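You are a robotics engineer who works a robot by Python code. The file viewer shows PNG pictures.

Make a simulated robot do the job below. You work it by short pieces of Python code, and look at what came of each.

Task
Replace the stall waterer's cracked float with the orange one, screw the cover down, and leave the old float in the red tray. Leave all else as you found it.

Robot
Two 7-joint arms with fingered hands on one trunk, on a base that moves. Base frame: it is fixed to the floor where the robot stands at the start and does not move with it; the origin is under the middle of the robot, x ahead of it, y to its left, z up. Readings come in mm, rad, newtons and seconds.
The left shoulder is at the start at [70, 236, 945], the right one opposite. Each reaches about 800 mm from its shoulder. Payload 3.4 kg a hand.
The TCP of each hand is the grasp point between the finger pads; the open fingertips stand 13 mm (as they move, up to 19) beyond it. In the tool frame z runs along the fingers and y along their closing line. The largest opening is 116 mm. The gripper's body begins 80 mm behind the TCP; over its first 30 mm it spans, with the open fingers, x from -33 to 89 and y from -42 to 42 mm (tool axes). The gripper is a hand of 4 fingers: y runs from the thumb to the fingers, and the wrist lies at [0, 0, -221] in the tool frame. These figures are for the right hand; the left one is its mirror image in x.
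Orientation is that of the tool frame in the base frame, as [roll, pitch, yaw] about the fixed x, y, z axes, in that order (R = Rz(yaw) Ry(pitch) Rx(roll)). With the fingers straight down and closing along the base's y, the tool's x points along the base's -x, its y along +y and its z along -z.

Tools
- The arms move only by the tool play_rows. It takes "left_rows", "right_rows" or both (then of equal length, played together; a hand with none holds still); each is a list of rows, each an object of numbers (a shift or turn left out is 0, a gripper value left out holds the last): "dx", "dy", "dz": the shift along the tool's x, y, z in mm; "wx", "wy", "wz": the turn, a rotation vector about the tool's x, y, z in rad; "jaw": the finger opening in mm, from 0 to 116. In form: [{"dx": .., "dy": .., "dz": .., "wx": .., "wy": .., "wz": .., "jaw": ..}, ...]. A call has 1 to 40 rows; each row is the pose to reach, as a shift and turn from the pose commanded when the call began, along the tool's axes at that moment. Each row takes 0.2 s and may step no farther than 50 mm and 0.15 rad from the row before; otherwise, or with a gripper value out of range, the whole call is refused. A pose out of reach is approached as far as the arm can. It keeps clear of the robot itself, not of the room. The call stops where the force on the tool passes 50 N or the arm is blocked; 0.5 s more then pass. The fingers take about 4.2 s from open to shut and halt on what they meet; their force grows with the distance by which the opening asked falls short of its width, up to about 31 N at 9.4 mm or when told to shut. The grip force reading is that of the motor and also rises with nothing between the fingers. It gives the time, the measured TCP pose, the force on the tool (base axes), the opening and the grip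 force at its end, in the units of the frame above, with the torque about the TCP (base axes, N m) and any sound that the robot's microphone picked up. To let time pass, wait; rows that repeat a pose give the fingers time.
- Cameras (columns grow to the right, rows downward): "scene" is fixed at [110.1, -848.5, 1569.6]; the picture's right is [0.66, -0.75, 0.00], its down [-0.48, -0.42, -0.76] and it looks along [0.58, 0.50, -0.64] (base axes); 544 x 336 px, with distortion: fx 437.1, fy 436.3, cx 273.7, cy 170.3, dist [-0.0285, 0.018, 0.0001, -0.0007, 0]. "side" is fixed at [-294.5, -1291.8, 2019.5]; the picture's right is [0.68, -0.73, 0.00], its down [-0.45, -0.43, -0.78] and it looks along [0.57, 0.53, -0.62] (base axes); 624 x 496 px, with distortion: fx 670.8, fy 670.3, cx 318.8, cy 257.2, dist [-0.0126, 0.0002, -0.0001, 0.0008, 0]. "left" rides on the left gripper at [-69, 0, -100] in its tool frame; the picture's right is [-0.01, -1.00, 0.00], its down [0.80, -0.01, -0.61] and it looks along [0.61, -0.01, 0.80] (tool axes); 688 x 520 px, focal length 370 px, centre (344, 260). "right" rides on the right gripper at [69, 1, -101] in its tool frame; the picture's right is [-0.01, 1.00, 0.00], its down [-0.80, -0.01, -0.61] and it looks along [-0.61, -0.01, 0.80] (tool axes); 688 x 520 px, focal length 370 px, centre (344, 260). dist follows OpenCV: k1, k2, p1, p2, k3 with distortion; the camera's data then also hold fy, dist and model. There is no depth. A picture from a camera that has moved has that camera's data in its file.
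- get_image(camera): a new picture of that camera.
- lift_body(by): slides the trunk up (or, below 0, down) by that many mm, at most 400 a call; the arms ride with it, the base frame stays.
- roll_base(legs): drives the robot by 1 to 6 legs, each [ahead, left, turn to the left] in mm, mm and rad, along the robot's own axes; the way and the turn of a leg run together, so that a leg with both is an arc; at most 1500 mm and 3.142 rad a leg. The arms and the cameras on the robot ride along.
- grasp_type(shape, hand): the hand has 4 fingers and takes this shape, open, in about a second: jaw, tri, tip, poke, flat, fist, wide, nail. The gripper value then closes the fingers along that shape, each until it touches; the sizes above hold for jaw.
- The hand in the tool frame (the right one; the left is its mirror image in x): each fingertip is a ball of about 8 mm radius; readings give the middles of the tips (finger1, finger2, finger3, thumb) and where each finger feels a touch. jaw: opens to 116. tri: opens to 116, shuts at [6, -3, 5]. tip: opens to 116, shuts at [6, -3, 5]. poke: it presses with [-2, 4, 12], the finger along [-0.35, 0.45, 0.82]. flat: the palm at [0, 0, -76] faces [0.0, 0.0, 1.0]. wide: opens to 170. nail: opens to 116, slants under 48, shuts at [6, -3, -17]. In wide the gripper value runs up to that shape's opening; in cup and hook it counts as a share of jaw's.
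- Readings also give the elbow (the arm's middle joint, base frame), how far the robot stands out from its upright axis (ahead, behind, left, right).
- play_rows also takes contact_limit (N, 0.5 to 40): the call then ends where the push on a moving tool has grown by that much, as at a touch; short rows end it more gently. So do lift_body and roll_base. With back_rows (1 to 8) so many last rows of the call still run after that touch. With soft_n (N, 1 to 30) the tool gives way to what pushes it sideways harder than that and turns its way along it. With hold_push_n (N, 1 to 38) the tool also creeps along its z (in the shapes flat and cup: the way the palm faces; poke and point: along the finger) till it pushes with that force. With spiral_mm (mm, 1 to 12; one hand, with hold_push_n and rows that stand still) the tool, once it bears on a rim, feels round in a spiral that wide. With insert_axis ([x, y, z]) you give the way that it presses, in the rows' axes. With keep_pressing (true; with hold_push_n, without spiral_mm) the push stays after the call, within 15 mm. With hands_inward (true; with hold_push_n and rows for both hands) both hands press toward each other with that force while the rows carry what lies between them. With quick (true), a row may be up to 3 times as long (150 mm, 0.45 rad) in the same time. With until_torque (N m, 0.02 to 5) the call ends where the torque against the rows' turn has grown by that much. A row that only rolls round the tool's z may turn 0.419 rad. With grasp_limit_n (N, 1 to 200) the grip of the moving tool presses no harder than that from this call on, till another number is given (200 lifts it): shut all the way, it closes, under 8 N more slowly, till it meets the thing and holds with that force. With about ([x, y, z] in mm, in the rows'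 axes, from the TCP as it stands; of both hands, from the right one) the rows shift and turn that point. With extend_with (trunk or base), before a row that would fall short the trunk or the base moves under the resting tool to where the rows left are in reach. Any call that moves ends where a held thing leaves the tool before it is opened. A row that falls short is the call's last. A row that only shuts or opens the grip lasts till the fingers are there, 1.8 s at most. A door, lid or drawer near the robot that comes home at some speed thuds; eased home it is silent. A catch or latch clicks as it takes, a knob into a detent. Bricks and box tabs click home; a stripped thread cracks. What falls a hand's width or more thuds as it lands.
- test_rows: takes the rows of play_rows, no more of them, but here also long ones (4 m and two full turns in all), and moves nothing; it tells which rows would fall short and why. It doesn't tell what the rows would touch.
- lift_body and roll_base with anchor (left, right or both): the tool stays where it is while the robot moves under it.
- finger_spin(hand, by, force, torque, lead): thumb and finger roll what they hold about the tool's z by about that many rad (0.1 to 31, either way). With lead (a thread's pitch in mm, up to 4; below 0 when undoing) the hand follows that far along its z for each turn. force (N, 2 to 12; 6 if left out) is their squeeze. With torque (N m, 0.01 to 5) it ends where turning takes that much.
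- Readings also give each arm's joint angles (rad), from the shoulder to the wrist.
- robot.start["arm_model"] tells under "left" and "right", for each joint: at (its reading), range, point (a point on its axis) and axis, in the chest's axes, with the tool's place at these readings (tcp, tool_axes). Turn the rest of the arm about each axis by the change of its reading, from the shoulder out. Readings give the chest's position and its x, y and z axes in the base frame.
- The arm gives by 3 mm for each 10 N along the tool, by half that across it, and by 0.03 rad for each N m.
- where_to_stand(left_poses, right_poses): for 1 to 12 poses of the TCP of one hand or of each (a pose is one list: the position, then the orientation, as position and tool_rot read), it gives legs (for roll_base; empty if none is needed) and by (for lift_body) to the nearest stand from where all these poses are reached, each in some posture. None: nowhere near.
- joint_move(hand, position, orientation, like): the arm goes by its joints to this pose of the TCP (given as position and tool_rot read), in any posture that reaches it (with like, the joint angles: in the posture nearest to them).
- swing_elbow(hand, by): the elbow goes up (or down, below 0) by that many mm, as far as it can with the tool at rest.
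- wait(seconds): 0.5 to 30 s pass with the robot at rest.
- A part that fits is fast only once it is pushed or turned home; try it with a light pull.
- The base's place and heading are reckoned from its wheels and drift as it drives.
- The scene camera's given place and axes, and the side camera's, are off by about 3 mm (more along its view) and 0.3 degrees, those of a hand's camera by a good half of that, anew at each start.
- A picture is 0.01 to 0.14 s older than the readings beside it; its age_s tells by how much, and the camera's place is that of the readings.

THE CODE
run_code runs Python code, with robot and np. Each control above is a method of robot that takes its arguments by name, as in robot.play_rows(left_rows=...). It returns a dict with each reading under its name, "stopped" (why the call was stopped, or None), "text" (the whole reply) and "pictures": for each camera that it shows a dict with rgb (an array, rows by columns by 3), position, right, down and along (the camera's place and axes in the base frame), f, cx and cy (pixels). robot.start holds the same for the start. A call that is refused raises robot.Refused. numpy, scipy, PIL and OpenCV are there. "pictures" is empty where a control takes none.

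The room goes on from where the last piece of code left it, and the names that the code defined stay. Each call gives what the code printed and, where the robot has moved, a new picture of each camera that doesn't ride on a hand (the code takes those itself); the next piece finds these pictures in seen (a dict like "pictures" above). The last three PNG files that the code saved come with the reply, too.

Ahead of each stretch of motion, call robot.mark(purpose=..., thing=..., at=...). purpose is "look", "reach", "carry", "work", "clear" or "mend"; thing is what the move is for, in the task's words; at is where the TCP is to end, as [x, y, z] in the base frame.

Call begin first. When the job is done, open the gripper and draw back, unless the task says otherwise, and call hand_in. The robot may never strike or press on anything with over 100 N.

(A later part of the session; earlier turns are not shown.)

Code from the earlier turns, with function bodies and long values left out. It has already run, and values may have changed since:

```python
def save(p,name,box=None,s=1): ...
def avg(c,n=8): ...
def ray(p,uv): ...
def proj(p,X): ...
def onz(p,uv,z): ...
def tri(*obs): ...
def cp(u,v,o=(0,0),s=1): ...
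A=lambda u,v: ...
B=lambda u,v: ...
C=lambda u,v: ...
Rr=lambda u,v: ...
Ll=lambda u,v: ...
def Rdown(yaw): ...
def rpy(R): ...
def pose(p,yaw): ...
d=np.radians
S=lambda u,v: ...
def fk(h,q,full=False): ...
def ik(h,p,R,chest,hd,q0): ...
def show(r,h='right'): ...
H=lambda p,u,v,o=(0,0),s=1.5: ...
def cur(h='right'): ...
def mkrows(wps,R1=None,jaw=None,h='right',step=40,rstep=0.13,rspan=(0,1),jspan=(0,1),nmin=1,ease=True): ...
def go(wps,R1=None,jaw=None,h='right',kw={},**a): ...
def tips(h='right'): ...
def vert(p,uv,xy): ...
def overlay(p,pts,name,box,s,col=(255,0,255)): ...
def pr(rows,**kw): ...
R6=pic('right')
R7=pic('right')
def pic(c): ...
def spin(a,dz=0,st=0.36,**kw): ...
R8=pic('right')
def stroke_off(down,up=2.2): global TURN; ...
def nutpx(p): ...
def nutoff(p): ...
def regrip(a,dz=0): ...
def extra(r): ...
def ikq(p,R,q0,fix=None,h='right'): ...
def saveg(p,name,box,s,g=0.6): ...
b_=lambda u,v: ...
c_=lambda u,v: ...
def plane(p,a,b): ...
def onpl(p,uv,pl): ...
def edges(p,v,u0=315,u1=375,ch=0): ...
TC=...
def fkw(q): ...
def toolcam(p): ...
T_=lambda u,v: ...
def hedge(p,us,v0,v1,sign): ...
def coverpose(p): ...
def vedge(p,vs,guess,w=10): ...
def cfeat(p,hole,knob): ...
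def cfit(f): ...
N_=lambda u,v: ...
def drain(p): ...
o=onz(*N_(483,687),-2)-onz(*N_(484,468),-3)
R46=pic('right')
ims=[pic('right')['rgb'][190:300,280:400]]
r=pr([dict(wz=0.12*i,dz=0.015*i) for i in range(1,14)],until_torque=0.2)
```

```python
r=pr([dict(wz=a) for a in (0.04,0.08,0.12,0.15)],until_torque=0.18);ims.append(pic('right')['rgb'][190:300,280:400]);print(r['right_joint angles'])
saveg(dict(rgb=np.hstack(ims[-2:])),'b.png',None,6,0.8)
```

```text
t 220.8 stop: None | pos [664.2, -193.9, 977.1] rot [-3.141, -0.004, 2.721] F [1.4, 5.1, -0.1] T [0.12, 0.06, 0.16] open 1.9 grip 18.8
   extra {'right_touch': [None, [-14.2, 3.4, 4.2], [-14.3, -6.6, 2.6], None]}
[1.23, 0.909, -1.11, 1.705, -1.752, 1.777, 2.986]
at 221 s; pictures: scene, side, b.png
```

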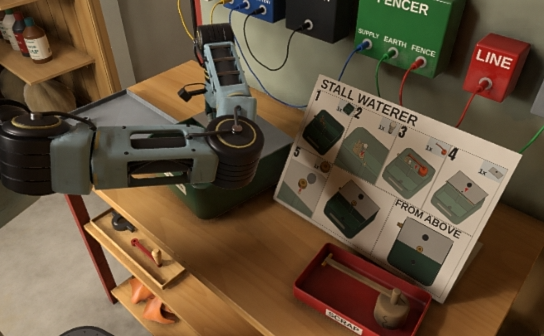

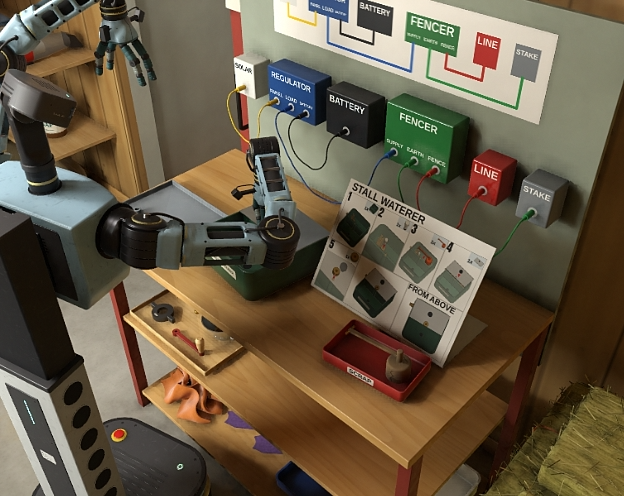

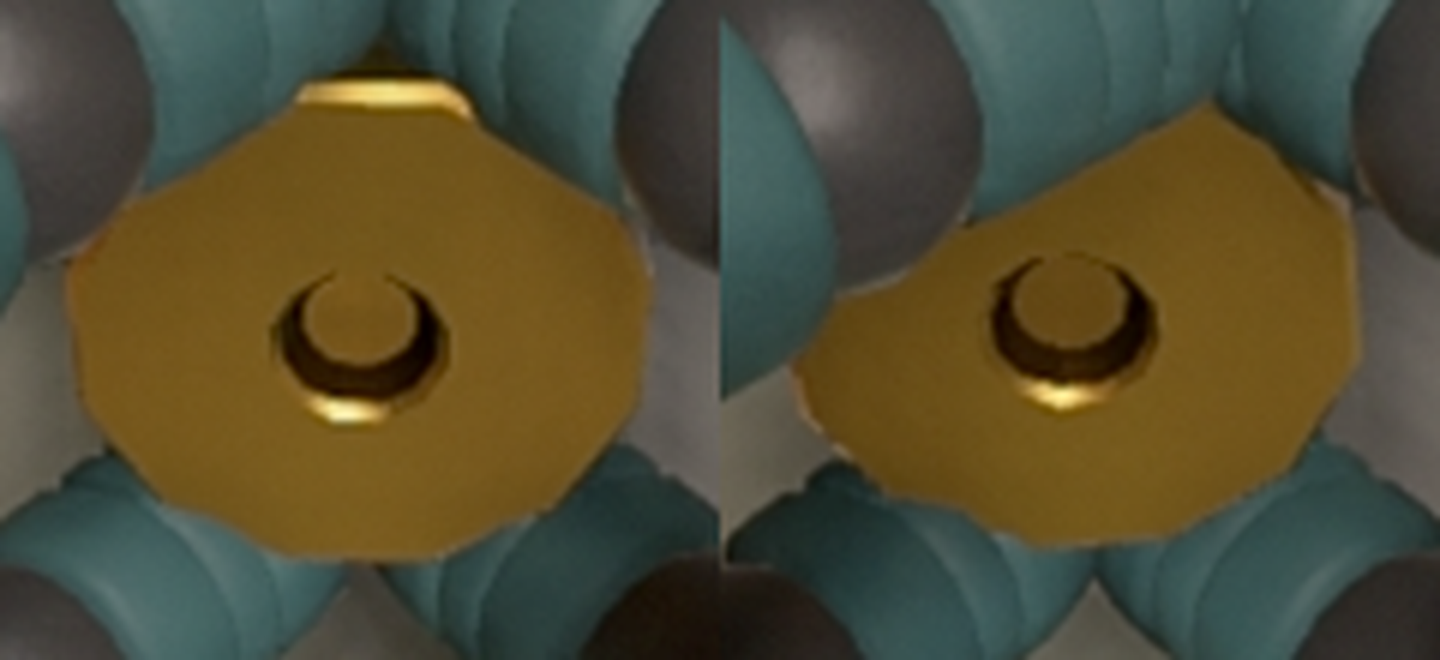

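```python
def prof(im):
    g=im.astype(float)[...,0][:,59:63].mean(1);return np.round(g[42:76]).astype(int),np.round(g[88:99]).astype(int)
L=[R6['rgb'][190:300,280:400],R7['rgb'][190:300,280:400],R8['rgb'][190:300,280:400]]+ims[1:]
for n,im in zip(['start','-1.3rad','-5.76rad','+1.56','+3.12','+3.27'],L): print(n,*prof(im))
saveg(dict(rgb=np.hstack([x[38:78,40:80] for x in (L[0],L[2],L[3],L[4])])),'b.png',None,9,0.7)
```

```text
start [ 92  92  93  94  90  90  91  91  88  86  86  87  88  90  90  90  90  90  67  43  42  46  49  47  70 164 251 251 191 112  98 102 102 102] [100 100 101 100  98  88  70  67  67  68  69]
-1.3rad [120 121 123 124 119 112 110 111 112 114 114 111 108 104 103 104 106 106  51  16  18  19  19  20  24  53  87  93 121 132 133 133 132 131] [123 122 120 119 115 114 114 115 114 114 114]
-5.76rad [101  99  99  98  86  83  82  78  77  79  82  83  85  88  87  82  62  38  33  35  38  40  45  44  60 142 232 235 168 106  99 102 101 100] [101 101 102 101 100  97  82  80  80  81  81]
+1.56 [117 116 117 116  84  65  65  66  66  66  64  64  61  60  61  61  62  61  31  10   9  10  12  15  17  39  66  70  88  94  94  94  95  95] [ 94  94  94  93  88 100 124 127 126 127 128]
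+3.12 [ 94  95  96  97  99  98  99  99  98  95  94  94  94  96  96  98  98  98  77  38  28  30  33  31  70 154 210 209 127  98 104 104 103 102] [102 103 102 102 100  72  49  45  43  43  44]
+3.27 [ 76  75  80  80  80  80  80  80  80  79  79  80  80  80  78  60  33  28  32  35  33  56 124 182 184 127  97  96  97  96  96  96  98  96] [93 92 87 52 33 29 27 27 32 43 48]
at 221 s; pictures: b.png
```

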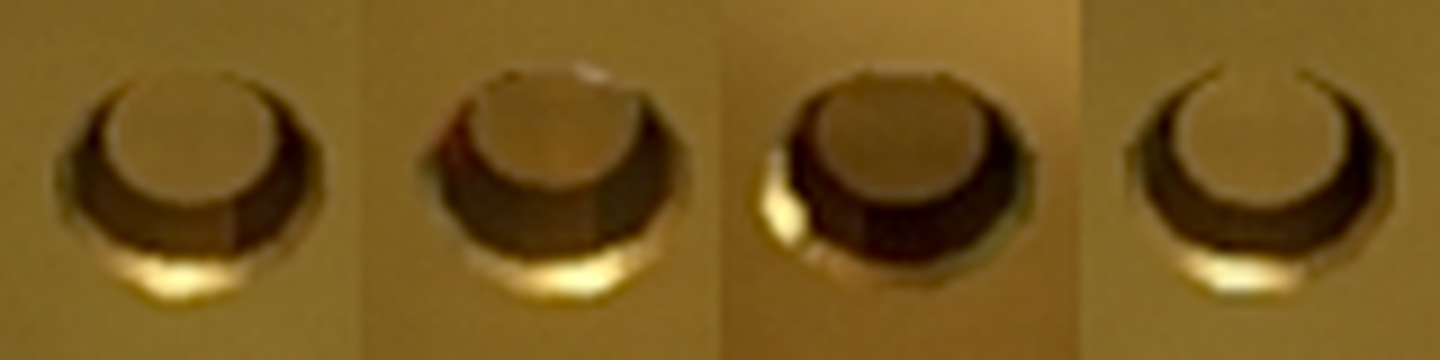

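```python
robot.mark(purpose='work',thing="the cover's thumb nut",at=[654,-179,978])
n0=np.array([1.0,-0.3]);rows=[dict(dz=-1.2,jaw=20),dict(dz=-1.2,jaw=40)]
for f in np.arange(1,7)/6:
    a=-0.67*f;s=n0*f+19*f*np.array([np.cos(a),np.sin(a)]);rows.append(dict(dx=s[0],dy=s[1],dz=-1.2,wz=a))
r=pr(rows[:2])
r=pr([dict(x,dz=0) for x in rows[2:]],contact_limit=8)
R47=pic('right');save(R47,'b.png',(220,130,470,380),4);print(proj(TC,[-19,-0.4,-2.5])[0]*4-[880,520])
```

```text
t 222.3 stop: None | pos [663.0, -197.1, 980.4] rot [3.141, -0.002, 2.718] F [0.5, 0.7, -0.5] T [-0.03, -0.01, 0.03] open 39.8 grip 0.1
t 224.0 stop: None | pos [643.0, -202.1, 980.9] rot [-3.142, 0.0, -2.896] F [-0.1, 1.1, 0.6] T [-0.01, -0.03, 0.04] open 39.8 grip 0.0
[485.96 636.98]
at 224 s; pictures: scene, side, b.png
```

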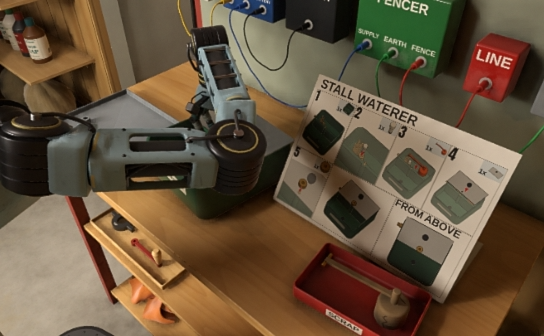

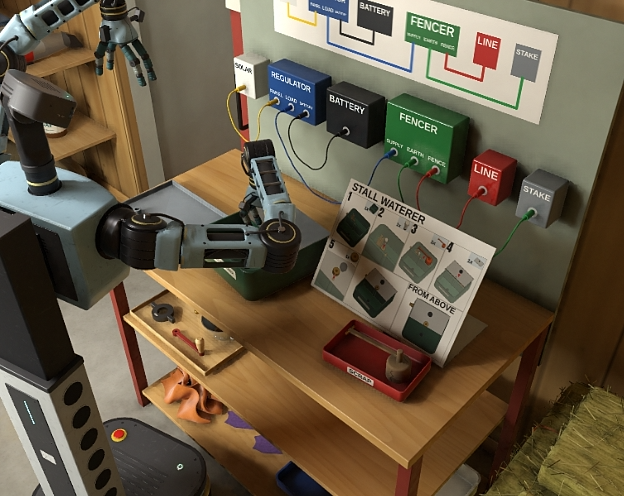

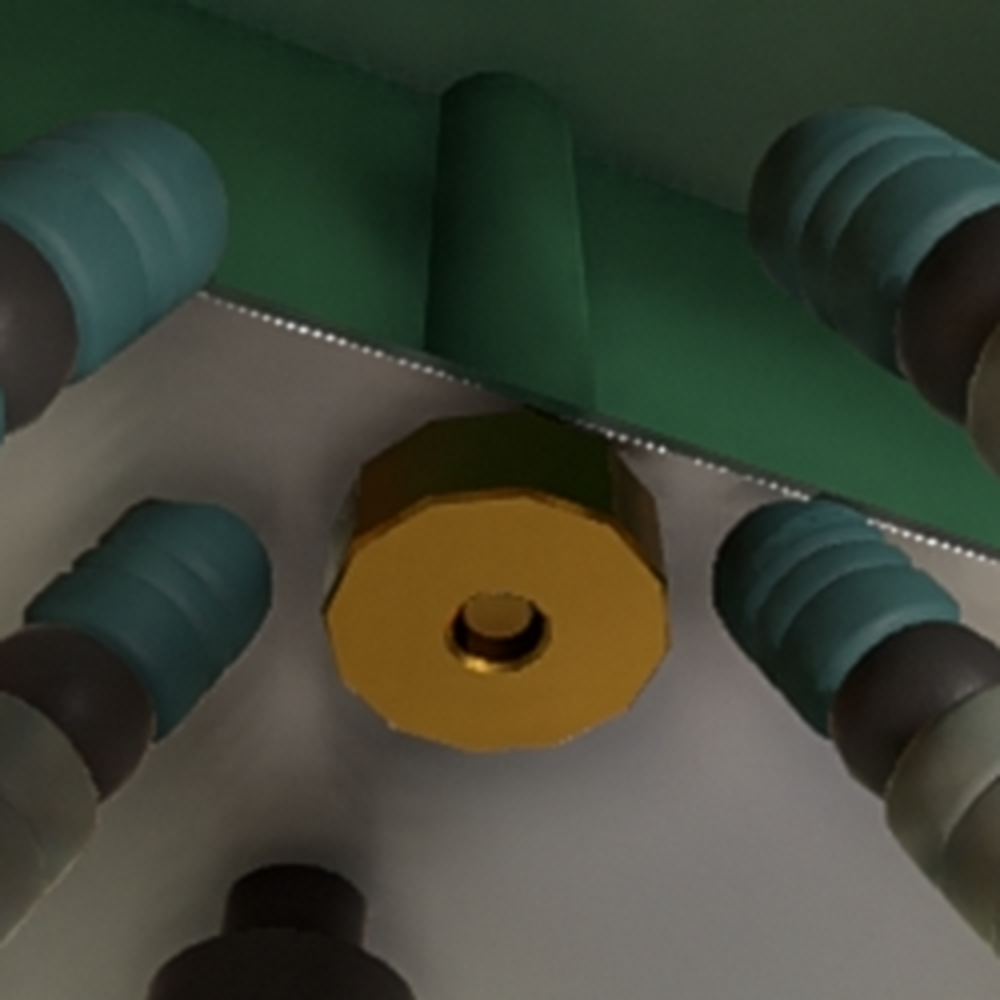

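```python
r=pr([dict(dx=-1.6,dy=0.6,dz=1.5,wz=-0.06,jaw=37),dict(dx=-1.6,dy=0.6,dz=1.5,wz=-0.06,jaw=19)],grasp_limit_n=26)
ims=[pic('right')['rgb'][225:335,280:400]]
r=pr([dict(wz=0.05*i) for i in range(1,8)],about=[-19,0,0],until_torque=0.28);ims.append(pic('right')['rgb'][225:335,280:400]);print(r['right_joint angles'])
saveg(dict(rgb=np.hstack(ims)),'b.png',None,6,0.8)
```

```text
t 229.8 stop: None | pos [646.0, -200.2, 977.7] rot [3.141, 0.003, -2.839] F [0.6, -1.8, -0.4] T [0.02, -0.02, 0.03] open 25.9 grip 5.0
   extra {'right_touch': [None, [-18.8, 14.6, 3.1], [-18.0, -16.4, 4.4], None]}
t 231.9 stop: None | pos [644.8, -194.8, 978.0] rot [-3.139, -0.004, 3.099] F [2.0, -1.2, 0.4] T [0.01, 0.0, 0.05] open 30.6 grip 26.2
   extra {'right_touch': [None, [-17.8, 14.7, 4.1], [-17.6, -16.9, 3.6], None]}
[1.241, 0.942, -1.14, 1.791, -1.726, 1.77, 2.669]
at 232 s; pictures: scene, side, b.png
```

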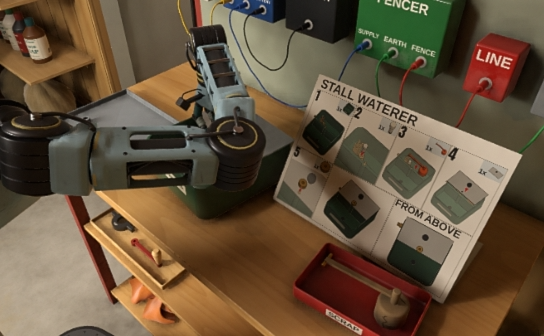

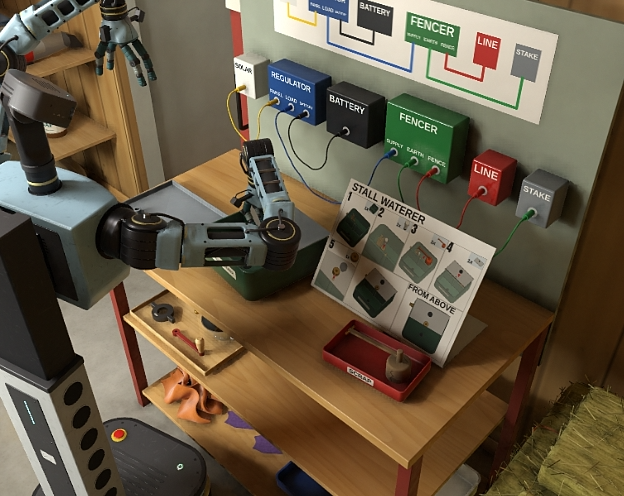

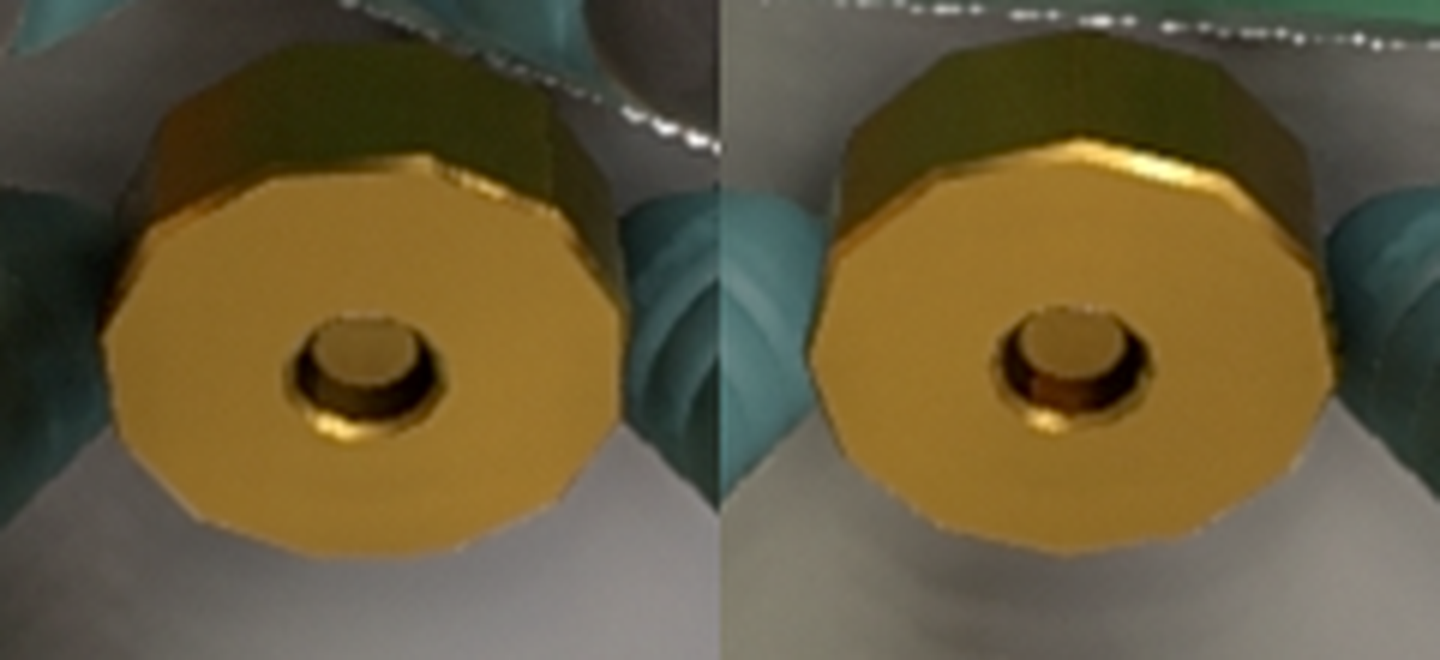

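```python
r=pr([dict(wz=0.04*i) for i in range(1,8)],about=[-18.5,0,0],until_torque=0.25);ims.append(pic('right')['rgb'][225:335,280:400]);print(r['right_joint angles'])
saveg(dict(rgb=np.hstack(ims[-2:])),'b.png',None,6,0.8)
```

```text
t 236.0 stop: None | pos [643.8, -189.9, 978.2] rot [3.141, -0.002, 2.822] F [0.6, -1.8, -0.4] T [-0.02, 0.01, 0.06] open 25.5 grip 4.9
   extra {'right_touch': [None, [-18.3, 15.2, 2.6], [-18.8, -15.7, 4.3], None]}
[1.23, 0.929, -1.127, 1.787, -1.735, 1.775, 2.953]
at 236 s; pictures: scene, side, b.png
```

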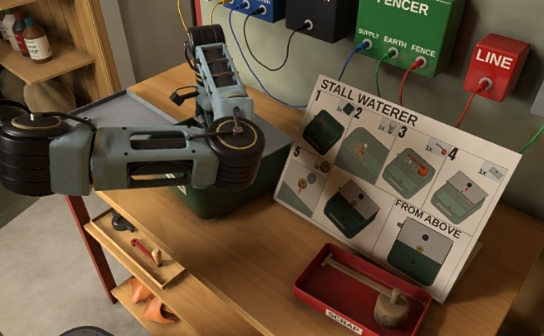

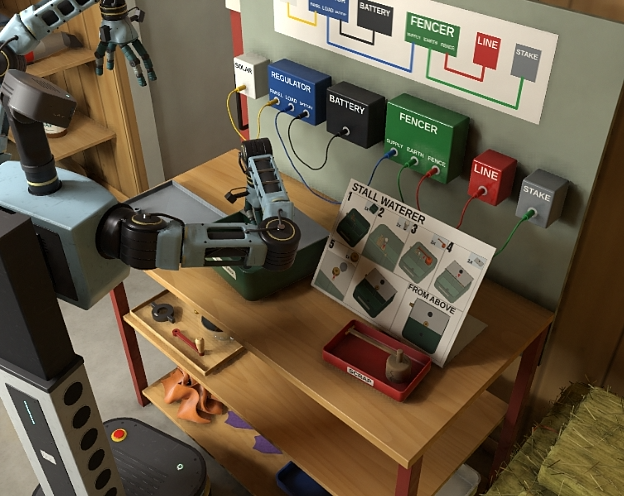

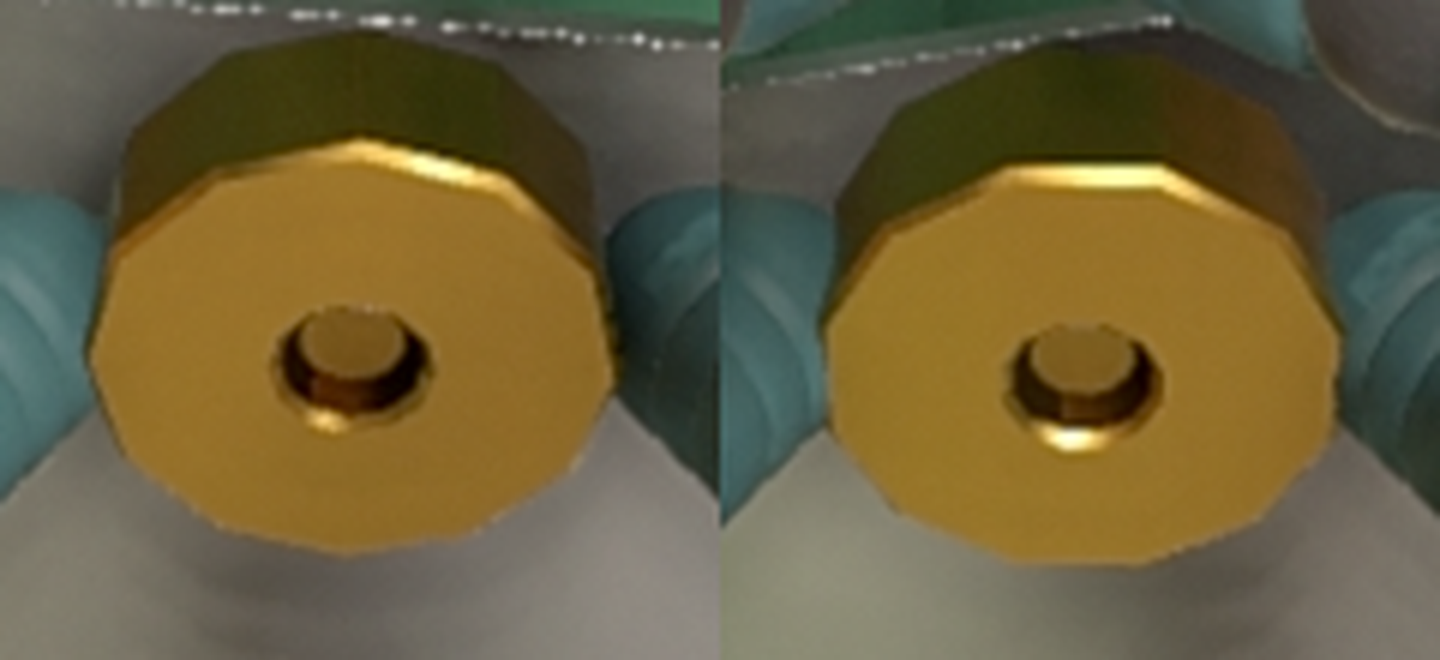

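```python
robot.mark(purpose='clear',thing="the cover's thumb nut",at=[560,-330,1075])
r=pr([dict(dz=-0.5,jaw=46)],grasp_limit_n=200)
p0=cur()[0]
wps=[(p0[0],p0[1],1005),(620,-225,1050),(560,-330,1075)]
t=robot.test_rows(right_rows=mkrows(wps,Rdown(d(15)),step=32,rspan=(0.25,1)))['text'];print(t)
if t.startswith('every'):
    r=go(wps,Rdown(d(15)),80,step=32,rspan=(0.25,1),jspan=(0.3,0.8))
R48=pic('right');save(R48,'a.png',s=1.5)
save(pic('side'),'b.png',(180,170,450,410),4)
```

```text
t 237.4 stop: None | pos [643.6, -189.7, 978.7] rot [3.141, -0.003, 2.817] F [-0.7, -0.1, -0.9] T [0.03, 0.03, 0.01] open 45.4 grip 0.1
every row is in reach
right fingertips at the last pose, as now bent (base frame): [[535.0, -304.0, 1070.0], [572.0, -294.0, 1070.0], [588.0, -354.0, 1070.0], [552.0, -363.0, 1070.0]]
t 239.9 stop: None | pos [562.6, -329.7, 1075.5] rot [-3.138, 0.002, -2.879] F [0.7, 0.8, 0.7] T [0.01, -0.04, 0.0] open 81.4 grip 0.0
at 240 s; pictures: scene, side, a.png, b.png
```

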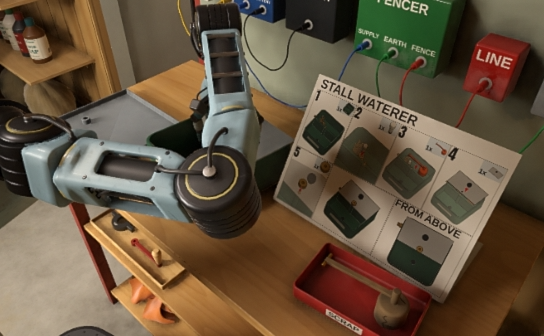

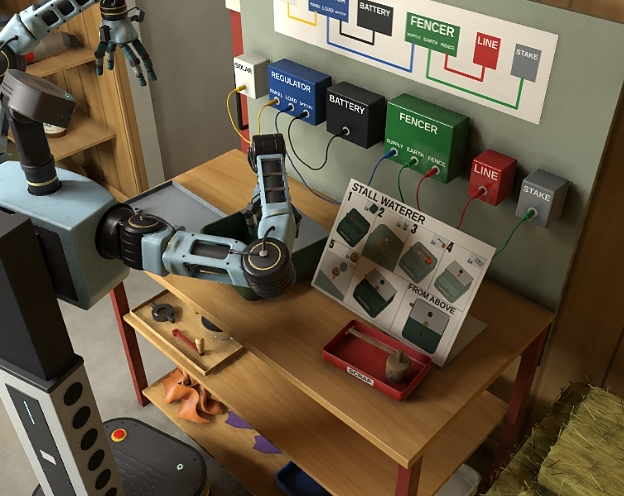

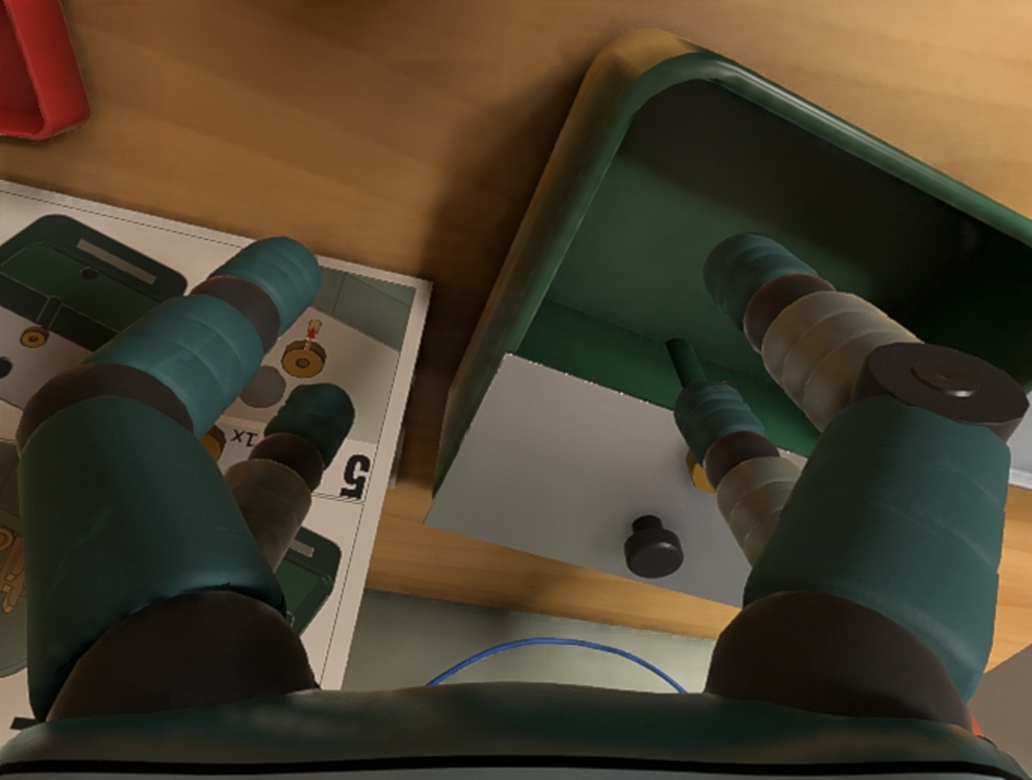

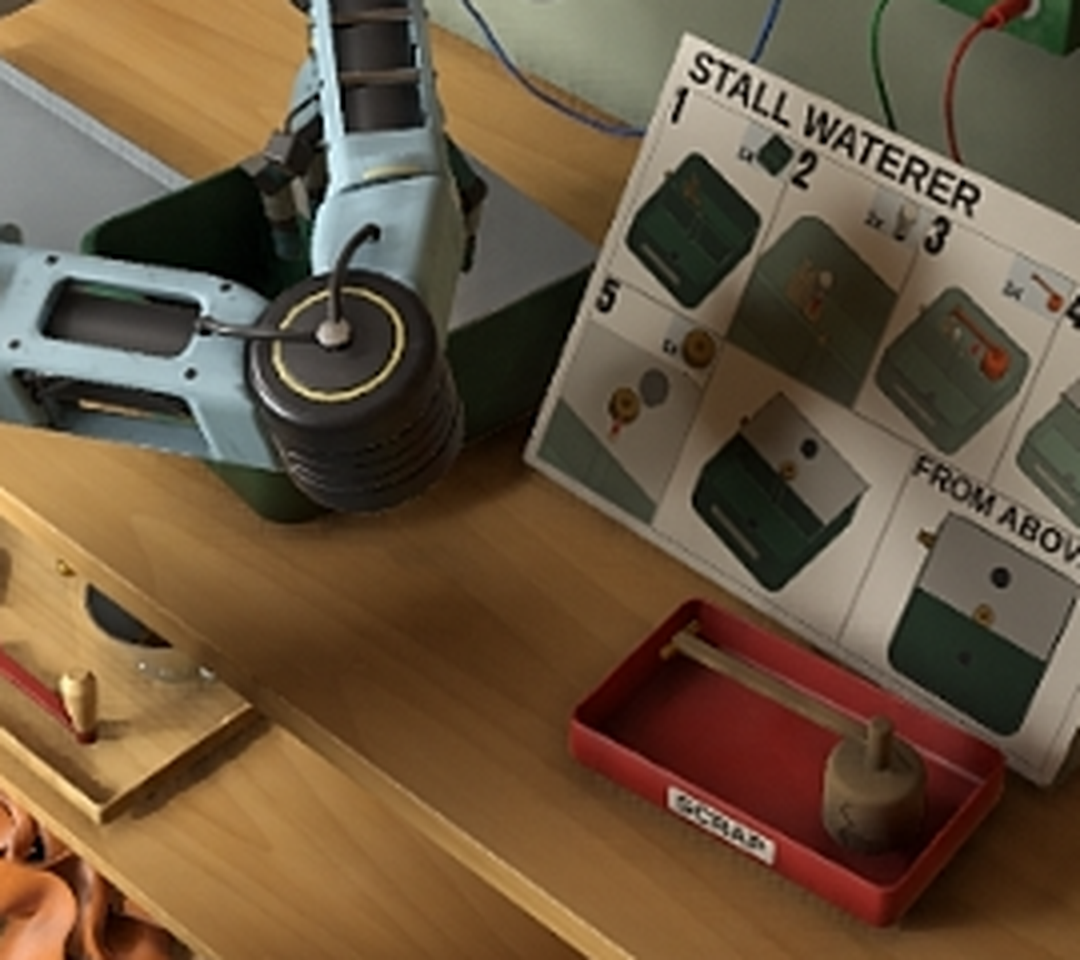

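Request:
hand_in()

```text
Handed in.
```

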